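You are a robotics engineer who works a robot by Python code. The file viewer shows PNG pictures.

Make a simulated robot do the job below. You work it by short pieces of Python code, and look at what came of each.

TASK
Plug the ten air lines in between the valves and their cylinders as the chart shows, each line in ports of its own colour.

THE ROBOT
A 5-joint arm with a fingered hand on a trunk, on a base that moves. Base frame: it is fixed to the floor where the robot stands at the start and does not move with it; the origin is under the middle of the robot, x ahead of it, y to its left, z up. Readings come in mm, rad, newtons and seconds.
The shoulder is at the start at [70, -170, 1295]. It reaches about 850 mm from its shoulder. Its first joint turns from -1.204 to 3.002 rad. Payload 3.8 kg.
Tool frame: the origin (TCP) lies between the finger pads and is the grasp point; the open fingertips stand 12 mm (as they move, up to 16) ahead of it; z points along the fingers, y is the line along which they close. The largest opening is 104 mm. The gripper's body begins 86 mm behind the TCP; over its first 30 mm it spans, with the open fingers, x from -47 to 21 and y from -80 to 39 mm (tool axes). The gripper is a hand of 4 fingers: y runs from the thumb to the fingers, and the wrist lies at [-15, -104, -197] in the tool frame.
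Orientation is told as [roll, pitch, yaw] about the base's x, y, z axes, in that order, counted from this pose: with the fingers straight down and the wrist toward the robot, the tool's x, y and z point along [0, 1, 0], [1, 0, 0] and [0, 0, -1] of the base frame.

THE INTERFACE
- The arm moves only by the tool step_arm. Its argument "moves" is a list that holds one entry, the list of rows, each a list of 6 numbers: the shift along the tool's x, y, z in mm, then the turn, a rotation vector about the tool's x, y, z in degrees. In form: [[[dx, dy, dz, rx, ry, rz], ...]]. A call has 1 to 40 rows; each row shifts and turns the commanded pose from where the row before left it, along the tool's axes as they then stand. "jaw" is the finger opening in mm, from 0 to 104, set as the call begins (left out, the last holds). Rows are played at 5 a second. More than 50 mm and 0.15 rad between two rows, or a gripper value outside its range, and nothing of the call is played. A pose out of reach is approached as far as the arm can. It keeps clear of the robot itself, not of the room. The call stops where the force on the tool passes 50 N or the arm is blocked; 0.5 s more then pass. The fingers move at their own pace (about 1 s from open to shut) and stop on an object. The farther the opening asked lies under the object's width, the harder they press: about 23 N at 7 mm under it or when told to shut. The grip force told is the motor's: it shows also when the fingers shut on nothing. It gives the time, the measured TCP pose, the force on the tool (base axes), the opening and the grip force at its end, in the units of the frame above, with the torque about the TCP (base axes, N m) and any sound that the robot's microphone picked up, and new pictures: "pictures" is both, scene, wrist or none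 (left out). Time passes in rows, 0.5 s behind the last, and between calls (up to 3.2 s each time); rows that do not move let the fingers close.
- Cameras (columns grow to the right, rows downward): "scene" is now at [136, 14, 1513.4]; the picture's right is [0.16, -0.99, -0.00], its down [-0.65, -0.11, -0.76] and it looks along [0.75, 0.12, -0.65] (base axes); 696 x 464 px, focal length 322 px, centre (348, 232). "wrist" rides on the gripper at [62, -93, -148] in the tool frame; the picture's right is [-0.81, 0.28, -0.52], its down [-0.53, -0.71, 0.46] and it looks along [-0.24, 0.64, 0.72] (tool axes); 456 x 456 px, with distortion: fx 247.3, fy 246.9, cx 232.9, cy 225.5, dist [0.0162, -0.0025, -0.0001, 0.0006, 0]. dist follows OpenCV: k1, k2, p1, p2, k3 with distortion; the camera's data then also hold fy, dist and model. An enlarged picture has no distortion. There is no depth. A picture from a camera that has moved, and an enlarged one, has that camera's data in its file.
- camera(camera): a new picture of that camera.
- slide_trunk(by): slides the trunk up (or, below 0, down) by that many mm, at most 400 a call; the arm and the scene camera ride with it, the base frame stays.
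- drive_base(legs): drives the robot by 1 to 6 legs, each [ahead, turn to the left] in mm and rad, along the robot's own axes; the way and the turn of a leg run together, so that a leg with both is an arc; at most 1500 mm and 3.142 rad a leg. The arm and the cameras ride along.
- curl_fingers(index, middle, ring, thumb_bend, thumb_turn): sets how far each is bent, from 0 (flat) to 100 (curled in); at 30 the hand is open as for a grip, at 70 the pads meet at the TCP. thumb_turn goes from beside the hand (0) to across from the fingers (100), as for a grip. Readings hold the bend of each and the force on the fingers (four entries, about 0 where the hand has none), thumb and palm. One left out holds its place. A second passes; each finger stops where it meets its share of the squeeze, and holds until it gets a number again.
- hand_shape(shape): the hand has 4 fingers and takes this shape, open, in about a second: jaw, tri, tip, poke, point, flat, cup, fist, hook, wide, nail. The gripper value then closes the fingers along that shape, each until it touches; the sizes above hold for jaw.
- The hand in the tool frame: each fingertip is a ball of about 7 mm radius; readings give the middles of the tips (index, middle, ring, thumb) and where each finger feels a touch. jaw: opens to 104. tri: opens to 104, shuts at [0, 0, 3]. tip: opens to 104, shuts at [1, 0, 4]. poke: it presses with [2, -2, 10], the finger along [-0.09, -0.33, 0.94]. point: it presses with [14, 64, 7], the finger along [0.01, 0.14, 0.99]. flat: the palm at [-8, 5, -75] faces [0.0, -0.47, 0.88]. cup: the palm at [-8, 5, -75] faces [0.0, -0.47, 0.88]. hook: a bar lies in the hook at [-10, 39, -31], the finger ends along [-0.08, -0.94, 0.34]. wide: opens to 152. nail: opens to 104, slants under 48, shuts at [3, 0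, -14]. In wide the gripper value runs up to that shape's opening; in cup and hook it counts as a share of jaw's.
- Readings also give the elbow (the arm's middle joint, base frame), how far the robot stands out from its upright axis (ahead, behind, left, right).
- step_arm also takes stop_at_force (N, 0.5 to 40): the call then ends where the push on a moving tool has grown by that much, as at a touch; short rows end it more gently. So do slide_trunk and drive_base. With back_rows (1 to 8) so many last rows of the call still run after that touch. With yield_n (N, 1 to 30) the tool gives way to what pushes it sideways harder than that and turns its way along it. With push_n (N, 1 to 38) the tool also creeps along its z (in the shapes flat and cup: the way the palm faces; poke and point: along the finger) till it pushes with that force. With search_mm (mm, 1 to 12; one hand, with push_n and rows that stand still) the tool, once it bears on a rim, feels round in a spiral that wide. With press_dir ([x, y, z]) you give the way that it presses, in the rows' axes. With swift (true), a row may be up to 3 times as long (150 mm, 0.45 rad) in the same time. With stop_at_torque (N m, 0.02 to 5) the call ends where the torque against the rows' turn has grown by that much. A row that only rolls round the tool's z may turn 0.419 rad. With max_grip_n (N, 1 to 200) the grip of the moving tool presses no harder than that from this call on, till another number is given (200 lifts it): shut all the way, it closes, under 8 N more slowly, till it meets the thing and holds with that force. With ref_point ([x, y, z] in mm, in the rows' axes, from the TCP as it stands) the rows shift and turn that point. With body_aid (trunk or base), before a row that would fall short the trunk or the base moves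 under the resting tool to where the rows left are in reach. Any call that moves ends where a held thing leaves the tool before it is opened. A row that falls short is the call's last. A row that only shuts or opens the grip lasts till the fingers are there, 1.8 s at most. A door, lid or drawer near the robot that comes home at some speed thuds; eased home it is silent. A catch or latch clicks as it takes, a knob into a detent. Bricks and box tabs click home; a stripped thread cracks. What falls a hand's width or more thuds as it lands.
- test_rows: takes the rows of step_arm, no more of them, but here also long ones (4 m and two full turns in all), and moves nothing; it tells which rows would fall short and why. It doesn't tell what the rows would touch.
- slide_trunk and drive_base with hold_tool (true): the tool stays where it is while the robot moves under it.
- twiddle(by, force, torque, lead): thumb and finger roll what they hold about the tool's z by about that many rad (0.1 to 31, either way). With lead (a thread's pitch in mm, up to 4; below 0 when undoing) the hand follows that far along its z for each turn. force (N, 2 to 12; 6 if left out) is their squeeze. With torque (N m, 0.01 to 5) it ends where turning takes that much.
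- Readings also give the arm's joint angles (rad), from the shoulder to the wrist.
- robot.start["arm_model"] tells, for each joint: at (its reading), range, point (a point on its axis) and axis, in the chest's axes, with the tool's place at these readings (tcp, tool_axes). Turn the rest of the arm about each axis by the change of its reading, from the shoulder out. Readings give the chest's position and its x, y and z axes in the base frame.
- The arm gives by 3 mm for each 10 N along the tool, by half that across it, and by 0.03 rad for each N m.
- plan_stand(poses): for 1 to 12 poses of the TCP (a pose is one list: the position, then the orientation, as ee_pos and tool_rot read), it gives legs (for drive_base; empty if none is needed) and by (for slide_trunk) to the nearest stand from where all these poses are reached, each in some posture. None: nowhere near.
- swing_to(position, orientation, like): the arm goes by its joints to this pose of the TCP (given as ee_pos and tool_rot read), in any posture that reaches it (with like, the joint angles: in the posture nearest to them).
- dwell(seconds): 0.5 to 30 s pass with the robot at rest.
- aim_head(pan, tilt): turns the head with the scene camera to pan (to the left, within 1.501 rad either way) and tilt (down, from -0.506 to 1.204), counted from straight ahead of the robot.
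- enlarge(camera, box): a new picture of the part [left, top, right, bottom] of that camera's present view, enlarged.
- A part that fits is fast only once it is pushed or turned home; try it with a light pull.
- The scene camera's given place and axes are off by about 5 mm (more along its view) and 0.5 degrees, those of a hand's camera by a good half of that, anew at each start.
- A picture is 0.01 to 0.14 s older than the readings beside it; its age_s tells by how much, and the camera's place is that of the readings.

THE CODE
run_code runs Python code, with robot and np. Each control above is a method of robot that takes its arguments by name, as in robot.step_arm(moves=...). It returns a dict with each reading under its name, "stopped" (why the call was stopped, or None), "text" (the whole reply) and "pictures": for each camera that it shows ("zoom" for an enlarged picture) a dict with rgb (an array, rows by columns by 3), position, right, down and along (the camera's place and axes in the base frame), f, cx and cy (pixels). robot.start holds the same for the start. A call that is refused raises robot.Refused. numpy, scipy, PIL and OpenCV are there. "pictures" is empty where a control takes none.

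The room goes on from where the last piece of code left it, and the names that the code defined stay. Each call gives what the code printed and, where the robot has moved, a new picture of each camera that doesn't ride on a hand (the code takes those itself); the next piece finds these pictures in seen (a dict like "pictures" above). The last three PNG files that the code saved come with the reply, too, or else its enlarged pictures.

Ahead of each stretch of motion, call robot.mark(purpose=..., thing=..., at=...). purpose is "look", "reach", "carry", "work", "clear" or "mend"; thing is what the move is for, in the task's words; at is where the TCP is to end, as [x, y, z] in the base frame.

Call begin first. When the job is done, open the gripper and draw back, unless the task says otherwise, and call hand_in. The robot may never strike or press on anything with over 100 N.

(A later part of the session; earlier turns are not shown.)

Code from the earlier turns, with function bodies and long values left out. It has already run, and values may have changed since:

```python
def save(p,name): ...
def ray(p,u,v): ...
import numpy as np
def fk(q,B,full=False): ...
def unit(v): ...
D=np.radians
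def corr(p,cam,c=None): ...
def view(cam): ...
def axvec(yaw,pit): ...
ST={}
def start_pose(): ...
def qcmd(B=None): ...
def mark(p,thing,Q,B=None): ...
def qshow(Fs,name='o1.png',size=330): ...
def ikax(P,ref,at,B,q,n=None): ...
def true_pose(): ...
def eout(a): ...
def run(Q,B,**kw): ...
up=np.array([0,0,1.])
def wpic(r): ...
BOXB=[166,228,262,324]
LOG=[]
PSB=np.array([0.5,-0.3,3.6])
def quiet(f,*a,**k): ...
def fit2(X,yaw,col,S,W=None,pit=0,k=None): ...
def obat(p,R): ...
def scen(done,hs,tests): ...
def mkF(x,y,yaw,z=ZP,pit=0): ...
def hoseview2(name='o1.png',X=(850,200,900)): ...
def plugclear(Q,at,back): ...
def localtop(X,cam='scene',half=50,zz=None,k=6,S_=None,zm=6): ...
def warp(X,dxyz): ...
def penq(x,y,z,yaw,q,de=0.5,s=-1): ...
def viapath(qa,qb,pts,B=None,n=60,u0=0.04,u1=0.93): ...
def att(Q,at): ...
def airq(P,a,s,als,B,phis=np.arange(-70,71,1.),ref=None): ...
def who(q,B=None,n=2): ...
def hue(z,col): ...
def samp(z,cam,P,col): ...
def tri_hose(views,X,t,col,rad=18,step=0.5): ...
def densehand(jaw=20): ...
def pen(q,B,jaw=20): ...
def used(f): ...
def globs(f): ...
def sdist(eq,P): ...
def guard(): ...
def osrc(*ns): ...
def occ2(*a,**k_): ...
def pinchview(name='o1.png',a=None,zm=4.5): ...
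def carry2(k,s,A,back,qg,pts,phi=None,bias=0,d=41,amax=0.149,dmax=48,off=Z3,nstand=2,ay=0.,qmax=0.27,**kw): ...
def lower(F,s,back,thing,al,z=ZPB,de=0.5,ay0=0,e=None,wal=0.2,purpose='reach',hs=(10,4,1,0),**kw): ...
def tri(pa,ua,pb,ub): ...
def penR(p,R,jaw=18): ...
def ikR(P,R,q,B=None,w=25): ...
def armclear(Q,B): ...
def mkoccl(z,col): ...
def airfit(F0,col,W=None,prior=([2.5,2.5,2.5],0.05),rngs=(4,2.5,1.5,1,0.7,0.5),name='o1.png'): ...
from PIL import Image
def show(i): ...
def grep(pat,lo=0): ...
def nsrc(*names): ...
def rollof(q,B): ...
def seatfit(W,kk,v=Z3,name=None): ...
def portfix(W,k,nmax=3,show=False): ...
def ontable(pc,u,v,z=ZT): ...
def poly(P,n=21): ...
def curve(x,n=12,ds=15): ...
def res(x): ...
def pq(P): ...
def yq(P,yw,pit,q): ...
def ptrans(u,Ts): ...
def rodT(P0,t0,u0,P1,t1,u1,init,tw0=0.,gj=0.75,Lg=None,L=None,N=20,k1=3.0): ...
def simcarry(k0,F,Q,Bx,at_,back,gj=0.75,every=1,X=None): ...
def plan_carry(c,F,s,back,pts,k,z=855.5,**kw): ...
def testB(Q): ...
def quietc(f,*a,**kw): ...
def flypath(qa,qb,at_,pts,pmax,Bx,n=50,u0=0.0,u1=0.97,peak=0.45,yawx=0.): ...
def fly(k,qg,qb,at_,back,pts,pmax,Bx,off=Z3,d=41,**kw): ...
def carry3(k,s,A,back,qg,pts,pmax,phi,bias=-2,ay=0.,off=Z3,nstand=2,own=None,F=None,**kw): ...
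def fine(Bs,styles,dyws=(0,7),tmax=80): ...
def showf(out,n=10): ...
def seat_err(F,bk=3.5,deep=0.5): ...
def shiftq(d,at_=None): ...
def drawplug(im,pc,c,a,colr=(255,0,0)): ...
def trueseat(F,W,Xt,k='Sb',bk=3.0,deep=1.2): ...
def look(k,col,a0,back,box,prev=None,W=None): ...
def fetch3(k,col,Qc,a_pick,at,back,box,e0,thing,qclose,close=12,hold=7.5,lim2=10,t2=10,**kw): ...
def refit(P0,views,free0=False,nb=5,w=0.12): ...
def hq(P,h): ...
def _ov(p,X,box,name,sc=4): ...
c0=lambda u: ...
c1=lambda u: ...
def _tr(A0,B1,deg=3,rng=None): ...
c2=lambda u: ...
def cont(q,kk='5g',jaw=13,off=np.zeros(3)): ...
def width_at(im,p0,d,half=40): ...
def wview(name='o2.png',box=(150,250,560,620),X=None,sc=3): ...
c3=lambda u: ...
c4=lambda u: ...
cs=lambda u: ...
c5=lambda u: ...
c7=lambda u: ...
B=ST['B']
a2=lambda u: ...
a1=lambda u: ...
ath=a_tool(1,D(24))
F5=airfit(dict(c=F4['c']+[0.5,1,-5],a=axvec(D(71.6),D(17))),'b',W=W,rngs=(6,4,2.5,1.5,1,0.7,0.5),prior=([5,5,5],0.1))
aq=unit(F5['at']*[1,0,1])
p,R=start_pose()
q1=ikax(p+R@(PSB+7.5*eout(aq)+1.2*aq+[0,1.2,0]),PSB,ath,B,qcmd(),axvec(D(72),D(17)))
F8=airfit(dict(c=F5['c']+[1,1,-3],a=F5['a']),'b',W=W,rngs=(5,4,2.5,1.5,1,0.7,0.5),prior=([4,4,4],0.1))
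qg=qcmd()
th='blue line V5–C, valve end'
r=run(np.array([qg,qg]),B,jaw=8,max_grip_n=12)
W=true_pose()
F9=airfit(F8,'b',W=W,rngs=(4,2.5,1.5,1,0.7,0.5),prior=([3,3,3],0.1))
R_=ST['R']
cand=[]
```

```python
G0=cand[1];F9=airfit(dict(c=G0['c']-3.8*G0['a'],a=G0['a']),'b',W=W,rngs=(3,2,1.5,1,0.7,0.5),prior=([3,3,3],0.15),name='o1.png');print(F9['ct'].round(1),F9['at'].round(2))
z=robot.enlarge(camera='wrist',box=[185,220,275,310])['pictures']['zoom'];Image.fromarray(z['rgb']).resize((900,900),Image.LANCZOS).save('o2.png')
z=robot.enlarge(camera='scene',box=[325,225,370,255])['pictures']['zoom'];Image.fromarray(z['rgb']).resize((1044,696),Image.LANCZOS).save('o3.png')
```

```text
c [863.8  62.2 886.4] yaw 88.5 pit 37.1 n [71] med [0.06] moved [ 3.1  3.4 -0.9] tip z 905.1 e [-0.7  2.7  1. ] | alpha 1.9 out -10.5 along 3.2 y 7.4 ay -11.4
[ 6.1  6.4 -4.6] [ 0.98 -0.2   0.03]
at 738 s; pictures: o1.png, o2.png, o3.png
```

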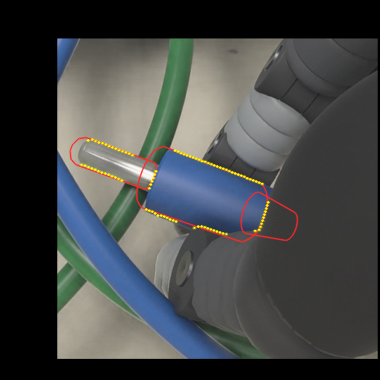

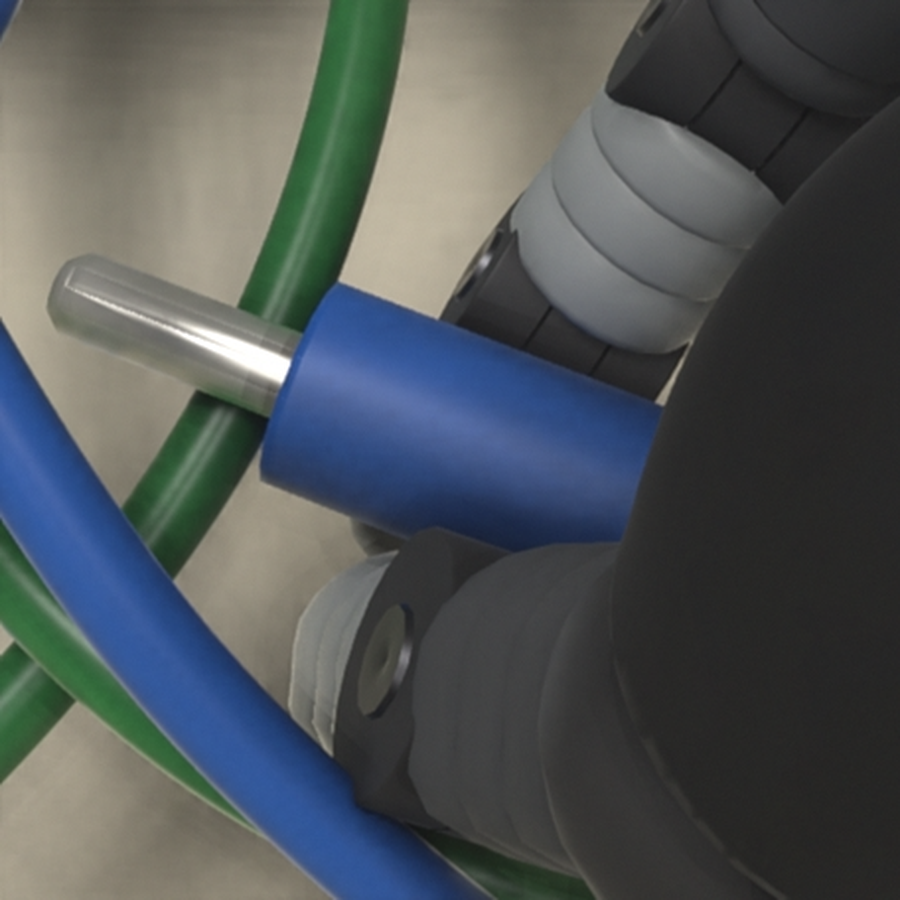

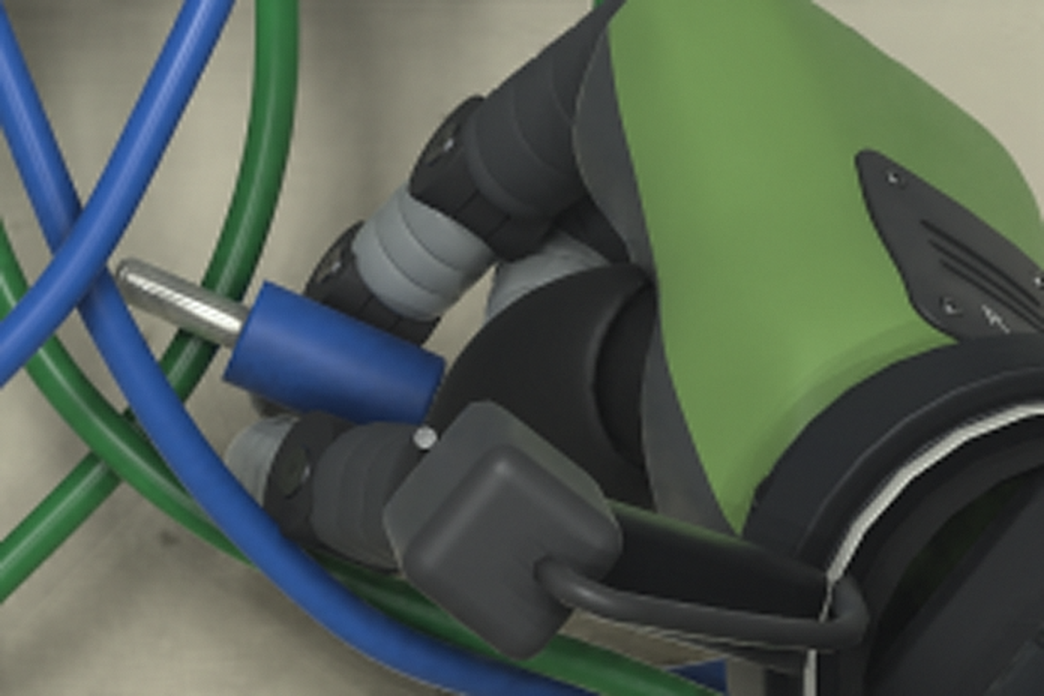

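```python
p,R=start_pose();q1=ikax(p+R@(PSB-5.0*eout(aq)-1.5*aq+[0,1.0,0]),PSB,ath,B,qcmd(),axvec(D(72),D(17)))
robot.mark(purpose='mend',thing='fallen blue plug of line V5–C: seat the pinch',at=fk(q1,B)[0].round().tolist());r=run(np.array([qcmd(),q1]),B,jaw=17)
W=true_pose();v,n=portfix(W,'5b',show=True);pW8=wview(box=(100,160,600,660),sc=2);print(r['fingertips'],r['finger forces'])
F9=airfit(dict(c=np.array([859,62,886.]),a=axvec(D(76),D(22))),'b',W=W,rngs=(6,4,2.5,1.5,1,0.7,0.5),prior=([4,4,4],0.15));d=seat_err(F9,3,0.5)
```

```text
t 739.2 F [2.  1.7 0.7] w 17.0 g 0.0 stop None heard None
   portfix [0.3 0.2 1.4] [('5b', [0.5, 0.2, 1.4]), ('Cb', [0.4, 0.1, 1.3])]
[[-0.1, 15.1, 3.4], [-9.1, -2.6, -47.0], [-25.1, -7.1, -55.1], [1.3, -17.0, 3.0]] [0.1, 0.1, 0.0, 0.1, 0.1, 0.0]
c [855.4  61.7 888.7] yaw 73.0 pit 24.0 n [77] med [0.05] moved [-3.6 -0.3  2.7] tip z 901.3 e [1.2 3.1 2.4] | alpha 17.4 out -9.7 along 0.4 y -2.9 ay -0.5
   seat error out -7.3 along -1.5 y -3.6
at 739 s; pictures: scene, o2.png, o1.png
```

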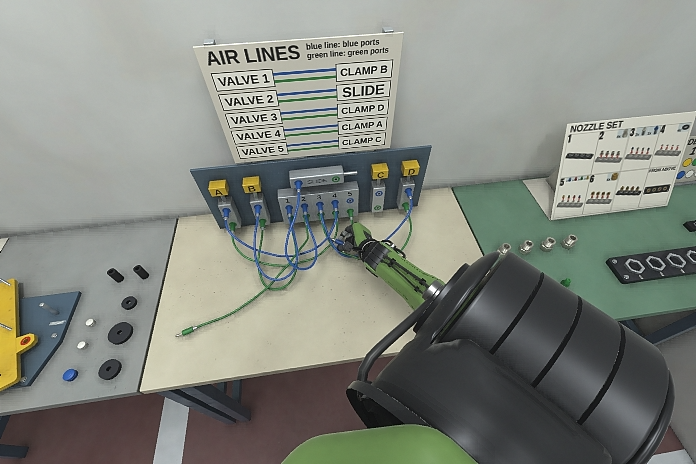

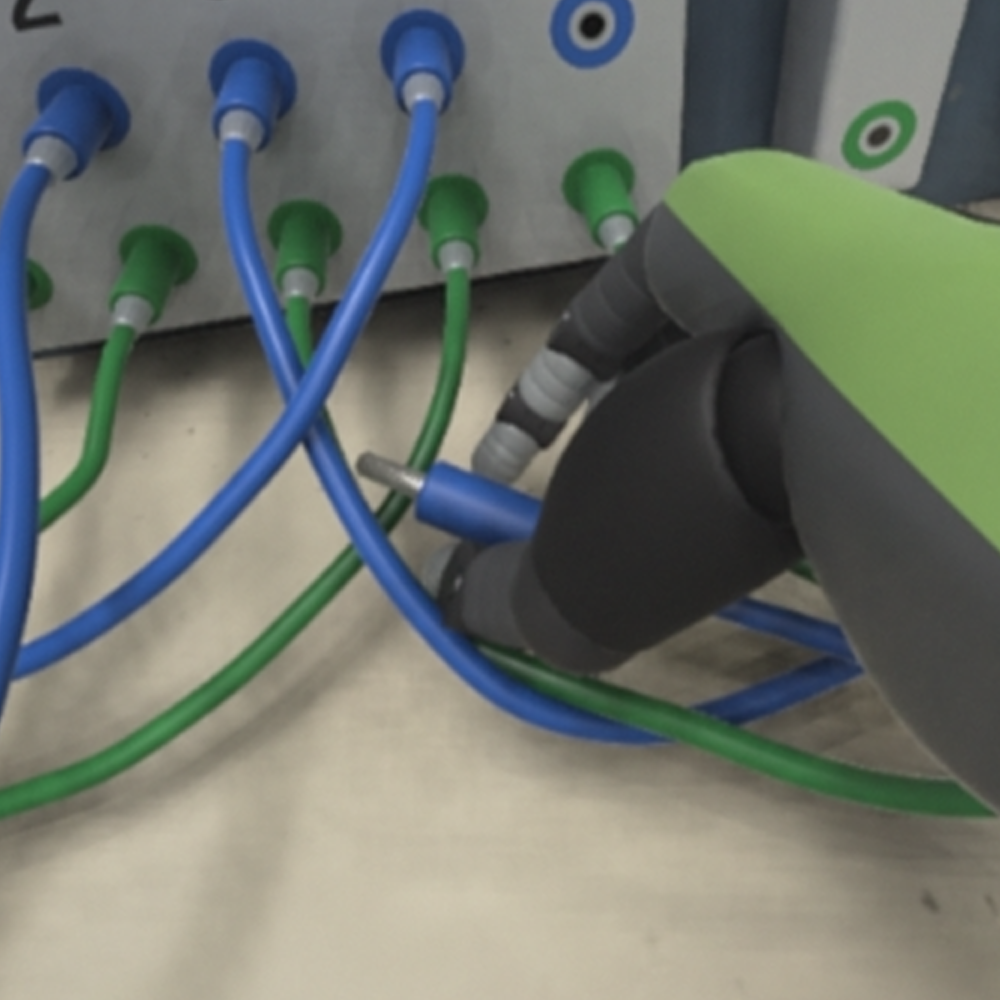

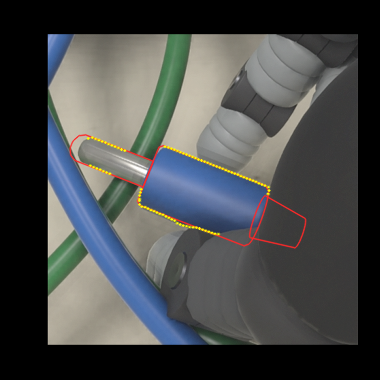

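```python
o_=np.array(corr(W,'wrist')['position']);dv=unit(F9['c']-o_);S=view('scene');outs=[]
for i,sh in enumerate((4,9)):
    G_=airfit(dict(c=F9['c']+sh*dv-0.5*F9['a'],a=F9['a']),'b',W=W,rngs=(2.5,1.5,1,0.7,0.5),prior=([3,3,3],0.15),name='o%d.png'%(i+2));d=seat_err(G_,3,0.5);outs.append(G_)
F6=fit2(F9['c']-v+4*dv,75,'b',S,W,pit=24,k='5b');Image.open('o1.png').resize((1200,600)).save('o1.png');print((F6['c']+v-F9['c'])@dv)
```

```text
c [855.5  61.5 888.3] yaw 78.1 pit 30.2 n [78] med [0.04] moved [-2.1 -0.2  3. ] tip z 904.0 e [1.2 3.1 2.4] | alpha 10.6 out -9.3 along 1.3 y -2.7 ay -4.4
   seat error out -6.8 along -0.7 y -3.2
c [856.7  62.  887.3] yaw 74.8 pit 26.1 n [85] med [0.06] moved [-4.  -0.2  5.8] tip z 900.9 e [1.2 3.1 2.4] | alpha 15.1 out -8.0 along 0.7 y -1.9 ay -1.9
   seat error out -5.5 along -1.2 y -2.5
c [853.9  59.8 888.2] yaw 69.6 pit 19.5 n [101, 101] med [0.12, 0.06]
-1.5418251982627464
at 739 s; pictures: o2.png, o3.png, o1.png
```

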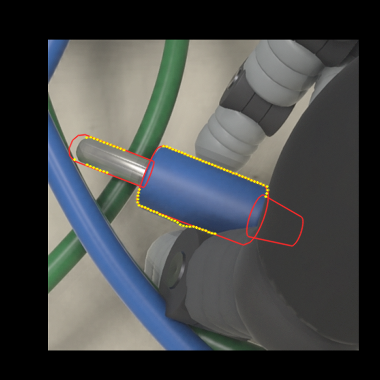

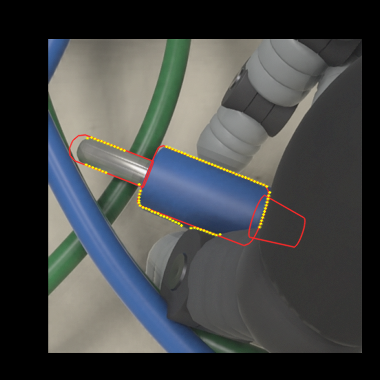

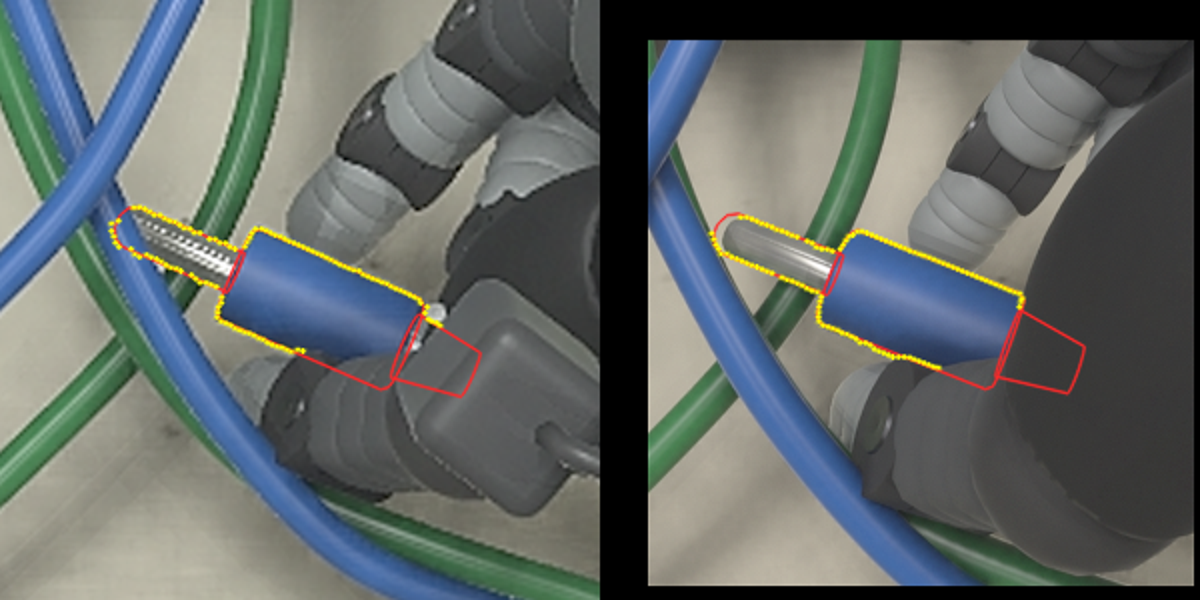

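```python
aq=unit(outs[1]['at']*[1,0,1]);p,R=start_pose();q1=ikax(p+R@(PSB-8.0*eout(aq)-1.0*aq+[0,-1.5,0]),PSB,ath,B,qcmd(),axvec(D(72),D(17)))
robot.mark(purpose='mend',thing='fallen blue plug of line V5–C: seat the pinch',at=fk(q1,B)[0].round().tolist());r=run(np.array([q1]),B)
W=true_pose();v,n=portfix(W,'5b',show=True);print(r['fingertips'],r['finger forces'])
F9=airfit(dict(c=np.array([855.5,61.5,890.]),a=axvec(D(73),D(20))),'b',W=W,rngs=(6,4,2.5,1.5,1,0.7,0.5),prior=([4,4,4],0.15),name='o2.png');d=seat_err(F9,3,0.5)
S=view('scene');F6=fit2(F9['c']-v,73,'b',S,W,pit=20,k='5b');Image.open('o1.png').resize((1200,600)).save('o1.png');G_=dict(ct=ST['R'].T@(F6['c']+v-ST['p']),at=ST['R'].T@F6['a']);seat_err(G_,3,0.5)
```

```text
t 739.9 F [ 3.7  1.5 -0.3] w 17.8 g 0.1 stop None heard None
   portfix [-0.8 -0.5 -0. ] [('5b', [-0.1, -0.5, -0.2]), ('Cb', [-0.5, -0.8, -0.1])]
[[-0.6, 14.3, 3.6], [-9.0, -3.9, -44.9], [-25.0, -7.1, -56.3], [-1.8, -17.3, 3.1]] [0.0, 0.1, 0.0, 0.0, 0.1, 0.0]
c [852.   57.  892.5] yaw 65.7 pit 18.7 n [88] med [0.05] moved [-3.5 -4.5  2.5] tip z 902.4 e [0.1 1.2 0.2] | alpha 22.8 out -8.7 along -0.2 y -2.2 ay 6.1
   seat error out -6.3 along -2.0 y -3.0
c [852.5  56.9 893.4] yaw 66.6 pit 20.0 n [117, 105] med [0.12, 0.06]
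   seat error out -7.4 along -2.1 y -3.0
at 740 s; pictures: scene, o2.png, o1.png
```

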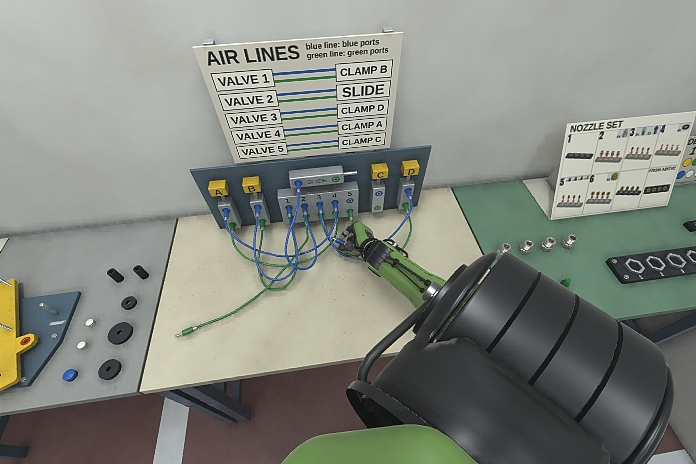

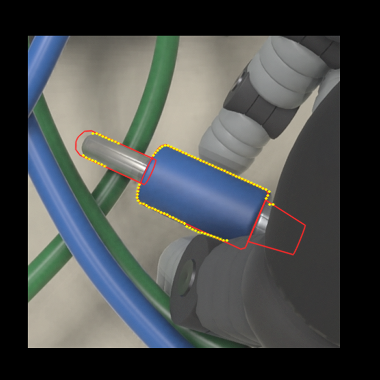

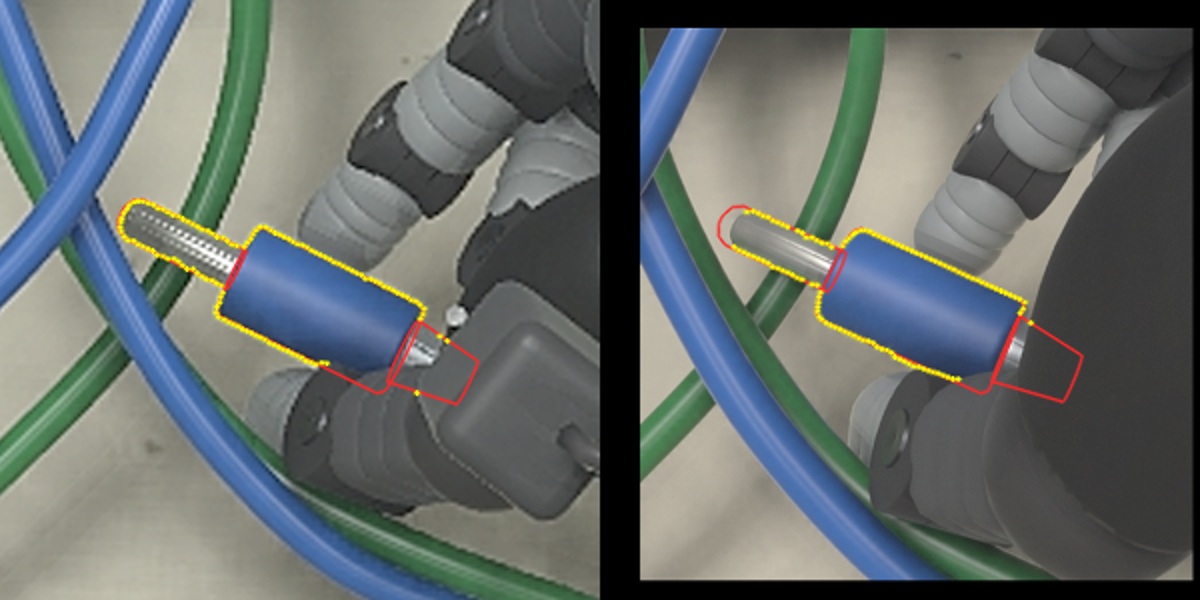

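```python
p,R=start_pose();Pn=ST['p']-v+ST['R']@PSB;T_=np.array([853.0,55.5,894.7]);print(Pn.round(1))
q1=ikax(p+R@PSB+(T_-Pn)+[0.8,0,0],PSB,ath,B,qcmd(),axvec(D(70),D(12)))
robot.mark(purpose='mend',thing='fallen blue plug of line V5–C: seat the pinch',at=fk(q1,B)[0].round().tolist());r=run(np.array([q1]),B)
W=true_pose();v,n=portfix(W,'5b',show=True);print(r['fingertips'],r['finger forces']);pW8=wview(box=(100,160,600,660),sc=2,name='o3.png')
F9=airfit(dict(c=np.array([853.5,57.5,895.5]),a=axvec(D(68),D(14))),'b',W=W,rngs=(6,4,2.5,1.5,1,0.7,0.5),prior=([4,4,4],0.15),name='o2.png');d=seat_err(F9,3,0.5)
S=view('scene');F6=fit2(F9['c']-v,69,'b',S,W,pit=14,k='5b');Image.open('o1.png').resize((1200,600)).save('o1.png');G_=dict(ct=ST['R'].T@(F6['c']+v-ST['p']),at=ST['R'].T@F6['a']);seat_err(G_,3,0.5)
```

```text
[856.3  57.2 885.8]
  t 740.6 F [ 2.4  0.3 -0.5] w 16.7 g 0.0 stop None heard None
   portfix [-0.1 -0.1 -0.7] [('5b', [-0.3, -0.1, -0.7]), ('Cb', [-0.2, 0.1, -0.8])]
[[-0.6, 14.3, 3.6], [-9.0, -3.9, -44.9], [-25.0, -7.1, -56.3], [-1.8, -17.3, 3.1]] [0.1, 0.1, 0.0, 0.0, 0.1, 0.0]
c [854.6  56.9 895.2] yaw 63.0 pit 14.4 n [86] med [0.03] moved [ 1.1 -0.6 -0.3] tip z 902.9 e [ 0.9  1.1 -1.1] | alpha 21.9 out -3.1 along 1.3 y 0.8 ay 6.6
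   seat error out -0.8 along -0.5 y -0.2
c [853.6  56.2 895. ] yaw 62.3 pit 13.4 n [83, 103] med [0.11, 0.04]
   seat error out -0.2 along -1.9 y -0.9
at 741 s; pictures: scene, o3.png, o2.png, o1.png
```

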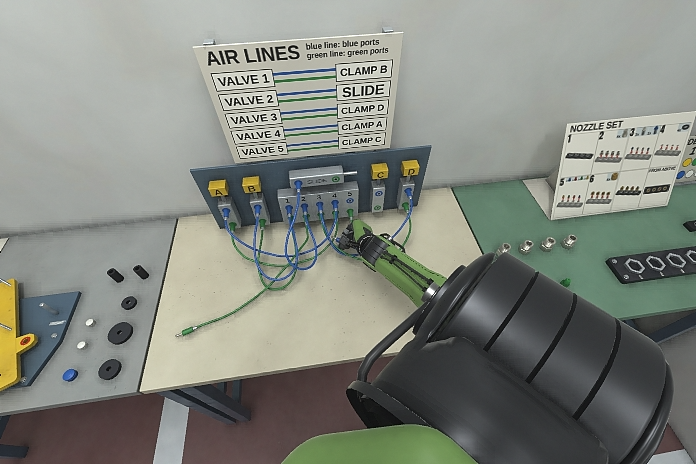

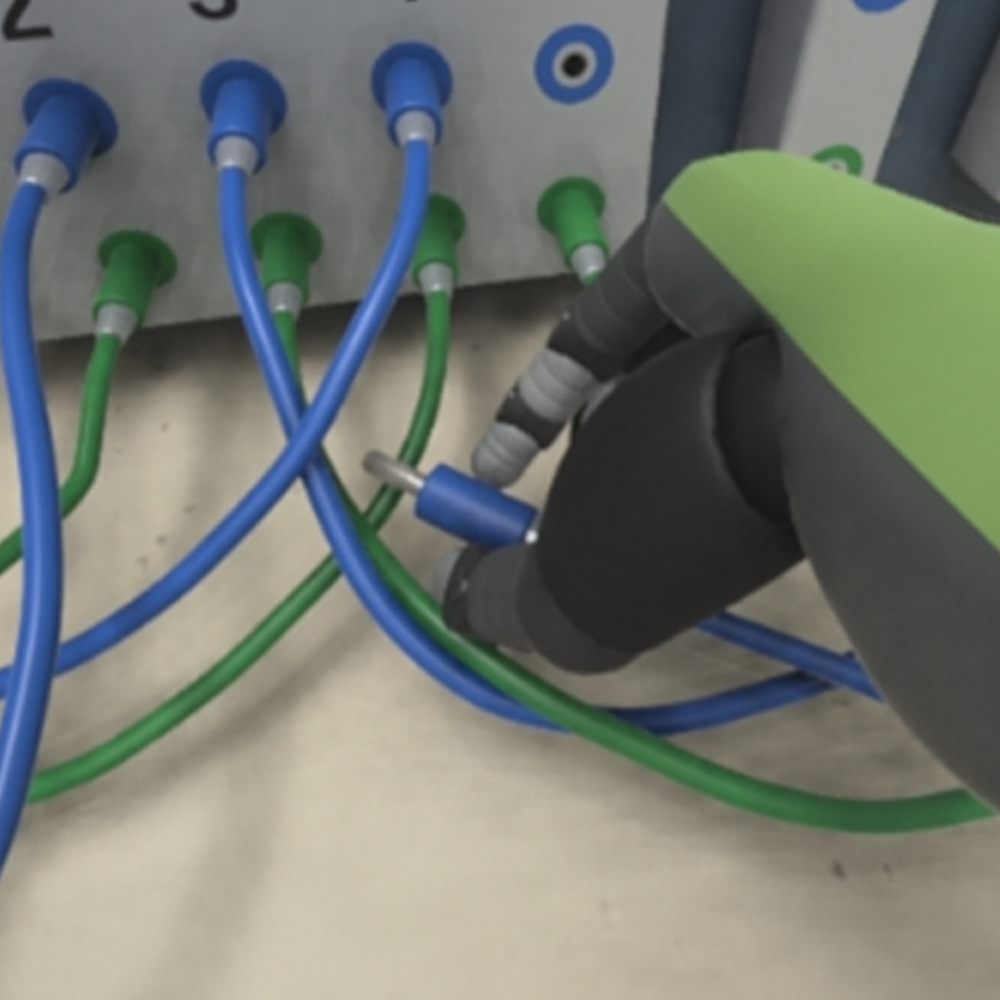

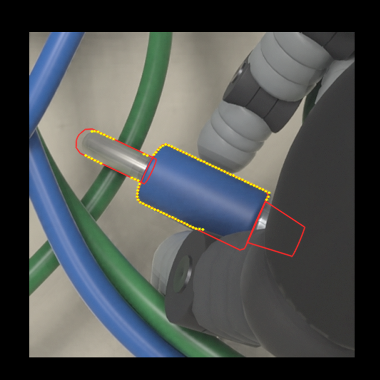

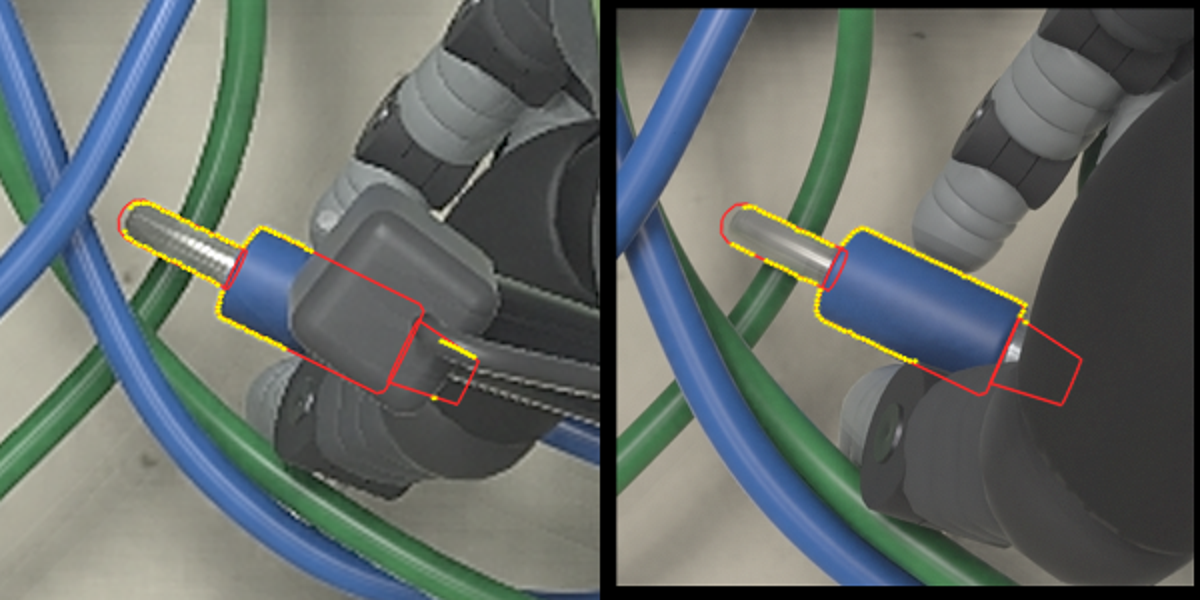

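```python
qg=qcmd();r=run(np.array([qg,qg]),B,jaw=8,max_grip_n=11);print(r['fingertips'],r['finger forces'])
W=true_pose();F10=airfit(F9,'b',W=W,rngs=(3,2,1.5,1,0.7,0.5),prior=([3,3,3],0.1));d=seat_err(F10,0,0);print(F10['ct'].round(1),F10['at'].round(2))
```

```text
t 742.5 F [-0.3 -0.5 -0.1] w 9.8 g 7.6 stop None heard None
[[0.8, 10.8, 4.0], [-9.1, -2.3, -55.2], [-24.3, -6.1, -63.0], [-1.2, -11.0, 3.1]] [7.4, 0.0, 0.0, 0.1, 8.0, 0.1]
c [856.1  56.1 896.5] yaw 69.7 pit 10.6 n [92] med [0.05] moved [ 1.5 -0.8  1.2] tip z 902.2 e [1.7 2.4 0.6] | alpha 25.7 out -3.0 along -0.6 y 2.4 ay -0.1
   seat error out -1.2 along 0.8 y 1.7
[1.8 1.4 2.9] [ 0.9  -0.    0.43]
at 743 s; pictures: scene, o1.png
```

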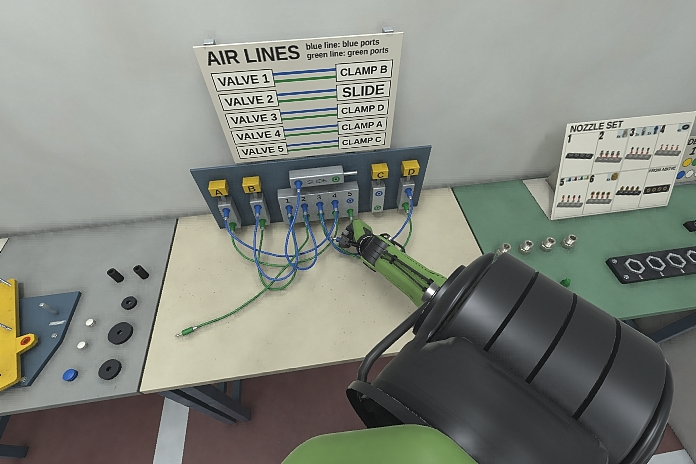

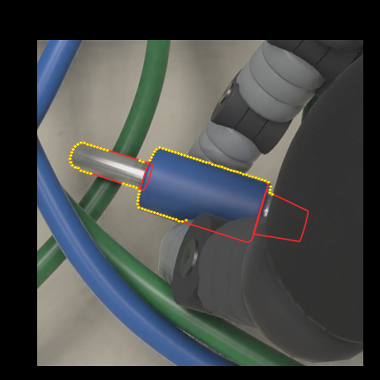

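```python
nsrc('flypath','stage2','quick');qg=qcmd();A=25.5;back=1.0;e=np.array([0.5,2.0,-0.8]);k='5b';col='b';s=1
Qc,at=carry3(k,s,A,back,qg,[(850,42,924),(852,25,946),(882,17,958)],4,20,bias=-2,ay=-0.06,off=-e-1.5*up,u0=0.1,u1=0.85,nstand=1)
print([pen(q,B,10) for q in Qc[1:]]);print([(fk(q,B)[0]+fk(q,B)[1]@(PSB+31*at)).round().tolist() for q in Qc[1:]])
```

```text
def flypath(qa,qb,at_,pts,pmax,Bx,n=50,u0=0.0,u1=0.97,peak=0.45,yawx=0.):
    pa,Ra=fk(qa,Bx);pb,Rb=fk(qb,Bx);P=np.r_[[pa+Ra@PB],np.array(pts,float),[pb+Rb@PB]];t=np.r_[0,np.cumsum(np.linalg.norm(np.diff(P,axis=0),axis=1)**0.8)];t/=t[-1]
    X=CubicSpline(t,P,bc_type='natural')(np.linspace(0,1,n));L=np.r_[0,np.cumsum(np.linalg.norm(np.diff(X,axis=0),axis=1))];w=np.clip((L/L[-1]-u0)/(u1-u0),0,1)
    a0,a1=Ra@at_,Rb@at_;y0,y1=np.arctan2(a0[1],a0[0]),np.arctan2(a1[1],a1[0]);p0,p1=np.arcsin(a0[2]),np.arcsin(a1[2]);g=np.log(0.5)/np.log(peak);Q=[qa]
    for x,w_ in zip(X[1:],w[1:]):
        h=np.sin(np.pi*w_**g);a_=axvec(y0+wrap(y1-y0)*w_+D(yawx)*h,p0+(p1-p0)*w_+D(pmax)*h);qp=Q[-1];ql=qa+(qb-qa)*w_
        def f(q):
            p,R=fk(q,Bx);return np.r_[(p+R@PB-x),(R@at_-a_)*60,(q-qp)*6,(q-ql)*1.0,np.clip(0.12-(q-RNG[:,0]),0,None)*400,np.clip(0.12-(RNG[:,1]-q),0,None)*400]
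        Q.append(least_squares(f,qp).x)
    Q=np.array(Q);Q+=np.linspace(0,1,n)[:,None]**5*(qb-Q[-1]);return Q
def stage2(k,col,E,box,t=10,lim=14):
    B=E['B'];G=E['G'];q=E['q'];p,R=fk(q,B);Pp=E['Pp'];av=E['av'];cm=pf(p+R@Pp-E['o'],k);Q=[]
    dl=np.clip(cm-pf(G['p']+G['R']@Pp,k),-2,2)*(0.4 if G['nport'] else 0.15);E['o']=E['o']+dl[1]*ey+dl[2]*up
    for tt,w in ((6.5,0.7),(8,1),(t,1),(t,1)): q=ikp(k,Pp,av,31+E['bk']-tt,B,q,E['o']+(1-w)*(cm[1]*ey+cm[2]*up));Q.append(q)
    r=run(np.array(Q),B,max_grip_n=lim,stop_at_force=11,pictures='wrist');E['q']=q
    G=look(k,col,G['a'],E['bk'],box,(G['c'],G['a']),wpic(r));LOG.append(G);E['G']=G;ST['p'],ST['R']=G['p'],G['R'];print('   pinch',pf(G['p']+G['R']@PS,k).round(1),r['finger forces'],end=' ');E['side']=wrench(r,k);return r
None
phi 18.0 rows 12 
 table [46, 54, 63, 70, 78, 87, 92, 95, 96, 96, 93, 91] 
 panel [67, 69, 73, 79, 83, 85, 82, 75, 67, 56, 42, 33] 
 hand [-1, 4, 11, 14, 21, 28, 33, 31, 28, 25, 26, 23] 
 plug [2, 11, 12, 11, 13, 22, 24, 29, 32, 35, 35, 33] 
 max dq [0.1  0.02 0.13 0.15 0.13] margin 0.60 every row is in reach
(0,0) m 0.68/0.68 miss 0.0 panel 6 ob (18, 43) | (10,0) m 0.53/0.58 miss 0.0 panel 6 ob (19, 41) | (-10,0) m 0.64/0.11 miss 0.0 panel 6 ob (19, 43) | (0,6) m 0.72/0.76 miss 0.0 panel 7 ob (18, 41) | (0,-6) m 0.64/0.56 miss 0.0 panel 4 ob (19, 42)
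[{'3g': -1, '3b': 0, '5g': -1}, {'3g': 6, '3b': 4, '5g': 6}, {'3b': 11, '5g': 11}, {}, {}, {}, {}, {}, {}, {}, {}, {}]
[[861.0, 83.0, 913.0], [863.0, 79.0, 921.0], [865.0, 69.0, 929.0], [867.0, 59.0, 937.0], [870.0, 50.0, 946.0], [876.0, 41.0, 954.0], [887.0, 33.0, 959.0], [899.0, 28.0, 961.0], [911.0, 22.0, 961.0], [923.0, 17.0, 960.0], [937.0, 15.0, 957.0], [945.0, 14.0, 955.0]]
at 744 s; pictures: scene
```

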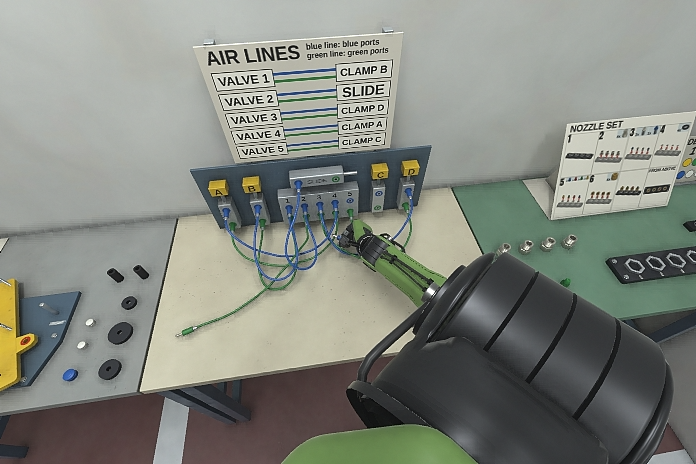

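```python
PMF=PSB-1.5*eout(ath)+[0,-0.3,0];mark('carry',th,Qc);LOG.clear()
r=run(Qc[1:],B,pictures='wrist');print(r['finger forces'],r['fingertips'],r['torque'])
G=look(k,col,at,back,BOXB,None,wpic(r));LOG.append(G);qshow(LOG[-1:],'o1.png');save(wpic(r),'w.png')
```

```text
t 746.8 F [-0.3  0.  -0.5] w 3.5 g 0.8 stop None heard None
[0.7, 0.0, 0.0, 0.0, 0.6, 0.0] [[1.2, 9.3, 3.9], [-8.7, -4.2, -48.4], [-25.0, -6.7, -56.9], [-0.2, -9.9, 3.4]] [-0.01, -0.04, -0.02]
  look n 18/21 ports 1 sh 0.0 tip depth -24.6 off [19.5  3.4] dir 37.7 2.2 | alpha 26.3 out -2.5 along -3.6 y 0.9 ay -39
at 747 s; pictures: scene, o1.png, w.png
```

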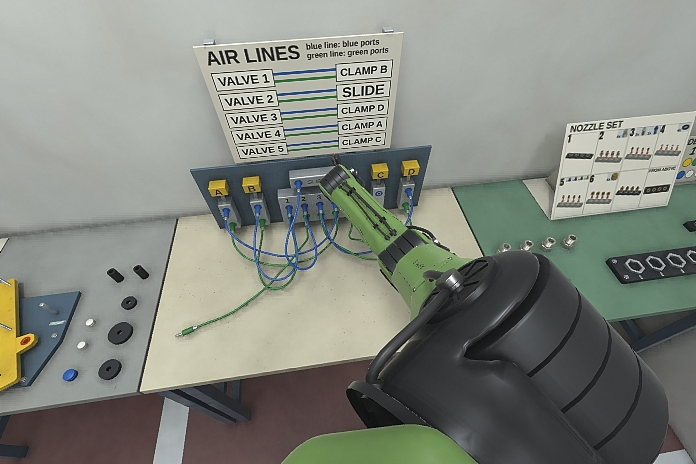

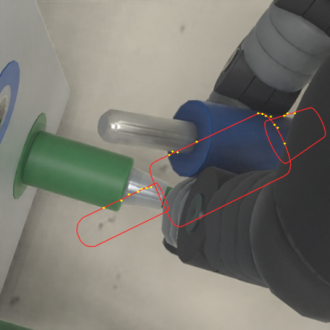

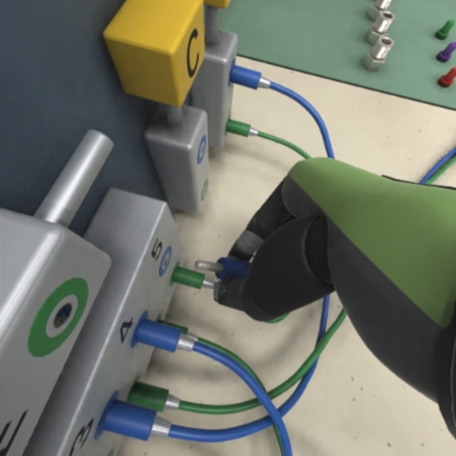

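```python
W=true_pose();v,n=portfix(W,'5b',show=True);R_=ST['R'];print(ST['r']['text'][:600])
z=robot.enlarge(camera='wrist',box=[185,220,275,310])['pictures']['zoom'];Image.fromarray(z['rgb']).resize((900,900),Image.LANCZOS).save('o3.png')
cand=[]
for i,(al,ay) in enumerate(((-10,-0.3),(-25,-0.45))):
    a_=unit(np.array([np.cos(D(al)),ay,np.sin(D(al))]));c_=ST['p']+R_@np.array([2,2,-7.]);G_=airfit(dict(c=c_,a=R_@a_),'b',W=W,rngs=(8,6,4,2.5,1.5,1,0.7,0.5),prior=([5,5,5],0.3),name='o%d.png'%(i+1));print(G_['ct'].round(1),G_['at'].round(2));cand.append(G_)
```

```text
portfix [0.4 0.5 0.3] [('Sg', [0.5, 0.5, 0.3])]
clock: 746.8
ee_pos: [910.1, 12.4, 957.9]
tool_rot: [0.389, 0.323, -1.571]
contact_force: [-0.3, 0.0, -0.5]
torque: [-0.01, -0.04, -0.02]
gripper_width: 3.5
grasp_force: 0.8
shape: tip
bend: [68.0, 94.0, 96.0, 69.0, 100.0]
finger forces: [0.7, 0.0, 0.0, 0.0, 0.6, 0.0]
fingertips: [[1.2, 9.3, 3.9], [-8.7, -4.2, -48.4], [-25.0, -6.7, -56.9], [-0.2, -9.9, 3.4]]
touch: [[-0.8, 8.6, -6.8], -, -, [2.6, -8.6, -8.8]]
joint angles: [0.442, 0.511, 0.0, 0.944, 0.0, -1.337, 2.281]
elbow: [565.4, -53.3, 1216.6]
joints allow a turn about the tool's z of: [0.0, 0.0]
trunk travel left (down, up): [-926.0, 14.
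c [912.4  10.8 964.5] yaw 27.8 pit 52.5 n [80] med [0.11] moved [ 1.9  0.9 -0.1] tip z 989.1 e [-1.2  3.5  0.2] | alpha -24.1 out -9.0 along 5.6 y 2.2 ay -29.9
[ 3.6  1.2 -5.9] [ 0.75 -0.52 -0.41]
c [912.4  11.  965.2] yaw 27.9 pit 52.7 n [83] med [0.1] moved [1.9 1.1 0.6] tip z 989.9 e [-1.2  3.5  0.2] | alpha -24.3 out -9.4 along 6.3 y 1.8 ay -29.9
[ 3.9  0.8 -6.5] [ 0.75 -0.52 -0.41]
at 747 s; pictures: o3.png, o1.png, o2.png
```

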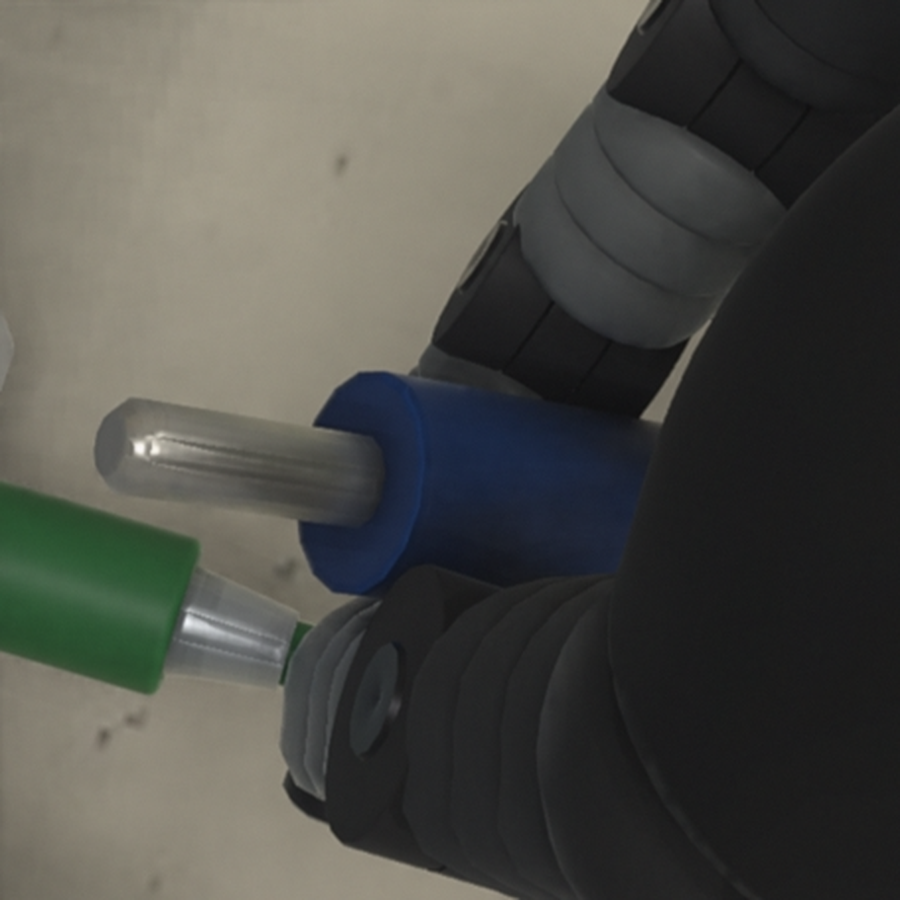

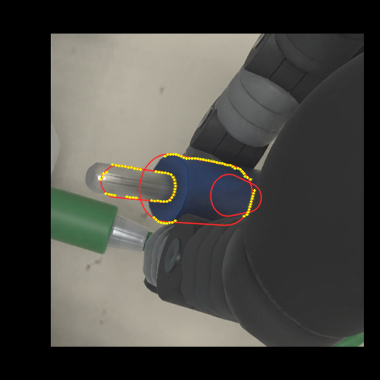

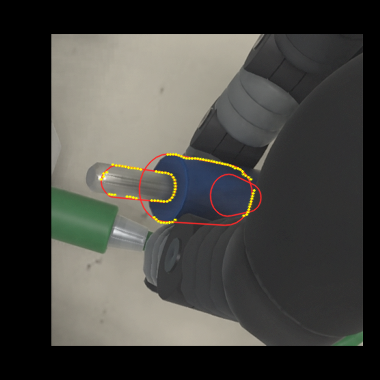

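```python
pz=dict(corr(z,'wrist'));cz=lambda u:np.array(u)*456/900-0.5;p_,R_=ST['p'],ST['R']
o_,d_f=ray(pz,*cz((365,483)));_,d_t=ray(pz,*cz((122,447)));d_f=unit(d_f);d_t=unit(d_t)
for df in (157,163,169,175):
    Xf=o_+df*d_f;ts=np.arange(130,185,0.05);dd=np.linalg.norm(o_+ts[:,None]*d_t-Xf,axis=1);i=np.argmin(np.abs(dd[:dd.argmin()]-17.5)) if dd.min()<17.5 else dd.argmin();a_=unit(o_+ts[i]*d_t-Xf)
    print(df,(R_.T@(Xf-13*a_-p_)).round(1),(R_.T@a_).round(2),a_.round(2),dd.min().round(1))
    if df==169: c0_,a0_=Xf-13*a_,a_
cand=[]
for i,df in enumerate((160,169)):
    G_=airfit(dict(c=c0_+(df-169)*d_f,a=a0_),'b',W=W,rngs=(3,2,1.5,1,0.7,0.5),prior=([4,4,4],0.2),name='o%d.png'%(i+1));print(G_['ct'].round(1),G_['at'].round(2));cand.append(G_)
```

```text
157 [  1.8  -1.8 -13.3] [ 0.89 -0.43 -0.12] [0.78 0.27 0.56] 15.2
163 [-0.1  0.9 -9.3] [ 0.91 -0.41 -0.05] [0.83 0.26 0.5 ] 15.8
169 [-2.1  3.5 -5.4] [ 0.93 -0.38  0.03] [0.87 0.25 0.43] 16.4
175 [-4.   5.9 -1.9] [ 0.93 -0.33  0.14] [0.92 0.24 0.32] 17.0
c [912.4  11.2 965.8] yaw 27.9 pit 53.0 n [84] med [0.11] moved [ 5.5 -0.1 -4.2] tip z 990.6 e [-1.2  3.5  0.2] | alpha -24.6 out -9.7 along 6.9 y 1.4 ay -29.9
[ 4.1  0.4 -7. ] [ 0.75 -0.52 -0.42]
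c [912.4  10.8 964.2] yaw 27.6 pit 52.4 n [83] med [0.1] moved [5.1 1.3 2.9] tip z 988.7 e [-1.2  3.5  0.2] | alpha -24.1 out -8.9 along 5.3 y 2.3 ay -29.8
[ 3.5  1.3 -5.7] [ 0.75 -0.52 -0.41]
at 747 s; pictures: o1.png, o2.png
```

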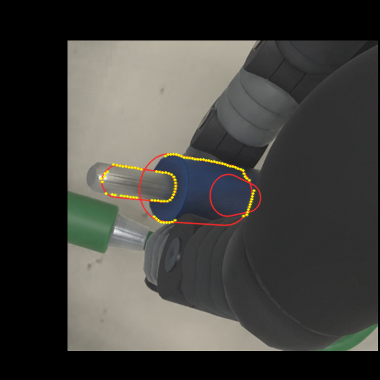

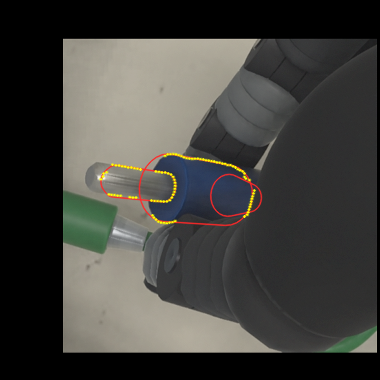

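```python
nsrc('fit_plug','mkoccl','hand_occl','quick','offs')
import inspect
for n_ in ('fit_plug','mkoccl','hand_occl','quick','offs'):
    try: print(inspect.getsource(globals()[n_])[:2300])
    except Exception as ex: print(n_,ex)
```

```text
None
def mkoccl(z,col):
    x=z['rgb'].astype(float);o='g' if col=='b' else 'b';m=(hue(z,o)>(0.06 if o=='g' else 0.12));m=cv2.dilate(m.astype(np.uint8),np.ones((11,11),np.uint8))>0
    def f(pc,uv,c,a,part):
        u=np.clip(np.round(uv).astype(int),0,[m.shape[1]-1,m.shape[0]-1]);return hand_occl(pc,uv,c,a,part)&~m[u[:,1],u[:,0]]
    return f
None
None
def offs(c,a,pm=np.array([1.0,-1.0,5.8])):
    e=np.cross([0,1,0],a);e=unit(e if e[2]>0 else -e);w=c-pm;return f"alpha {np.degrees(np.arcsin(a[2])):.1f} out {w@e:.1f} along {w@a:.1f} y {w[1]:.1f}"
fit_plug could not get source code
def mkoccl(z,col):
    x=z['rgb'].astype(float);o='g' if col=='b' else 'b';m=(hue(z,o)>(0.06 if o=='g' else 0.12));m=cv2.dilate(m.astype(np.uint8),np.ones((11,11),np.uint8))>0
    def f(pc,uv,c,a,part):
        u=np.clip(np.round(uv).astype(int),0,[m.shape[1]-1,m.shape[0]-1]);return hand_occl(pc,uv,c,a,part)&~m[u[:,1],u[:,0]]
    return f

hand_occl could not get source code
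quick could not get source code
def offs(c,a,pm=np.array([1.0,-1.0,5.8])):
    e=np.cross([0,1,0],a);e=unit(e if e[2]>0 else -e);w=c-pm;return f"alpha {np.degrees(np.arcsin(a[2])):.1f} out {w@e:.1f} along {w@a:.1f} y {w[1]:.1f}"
at 747 s; pictures: none, as the robot has not moved
```

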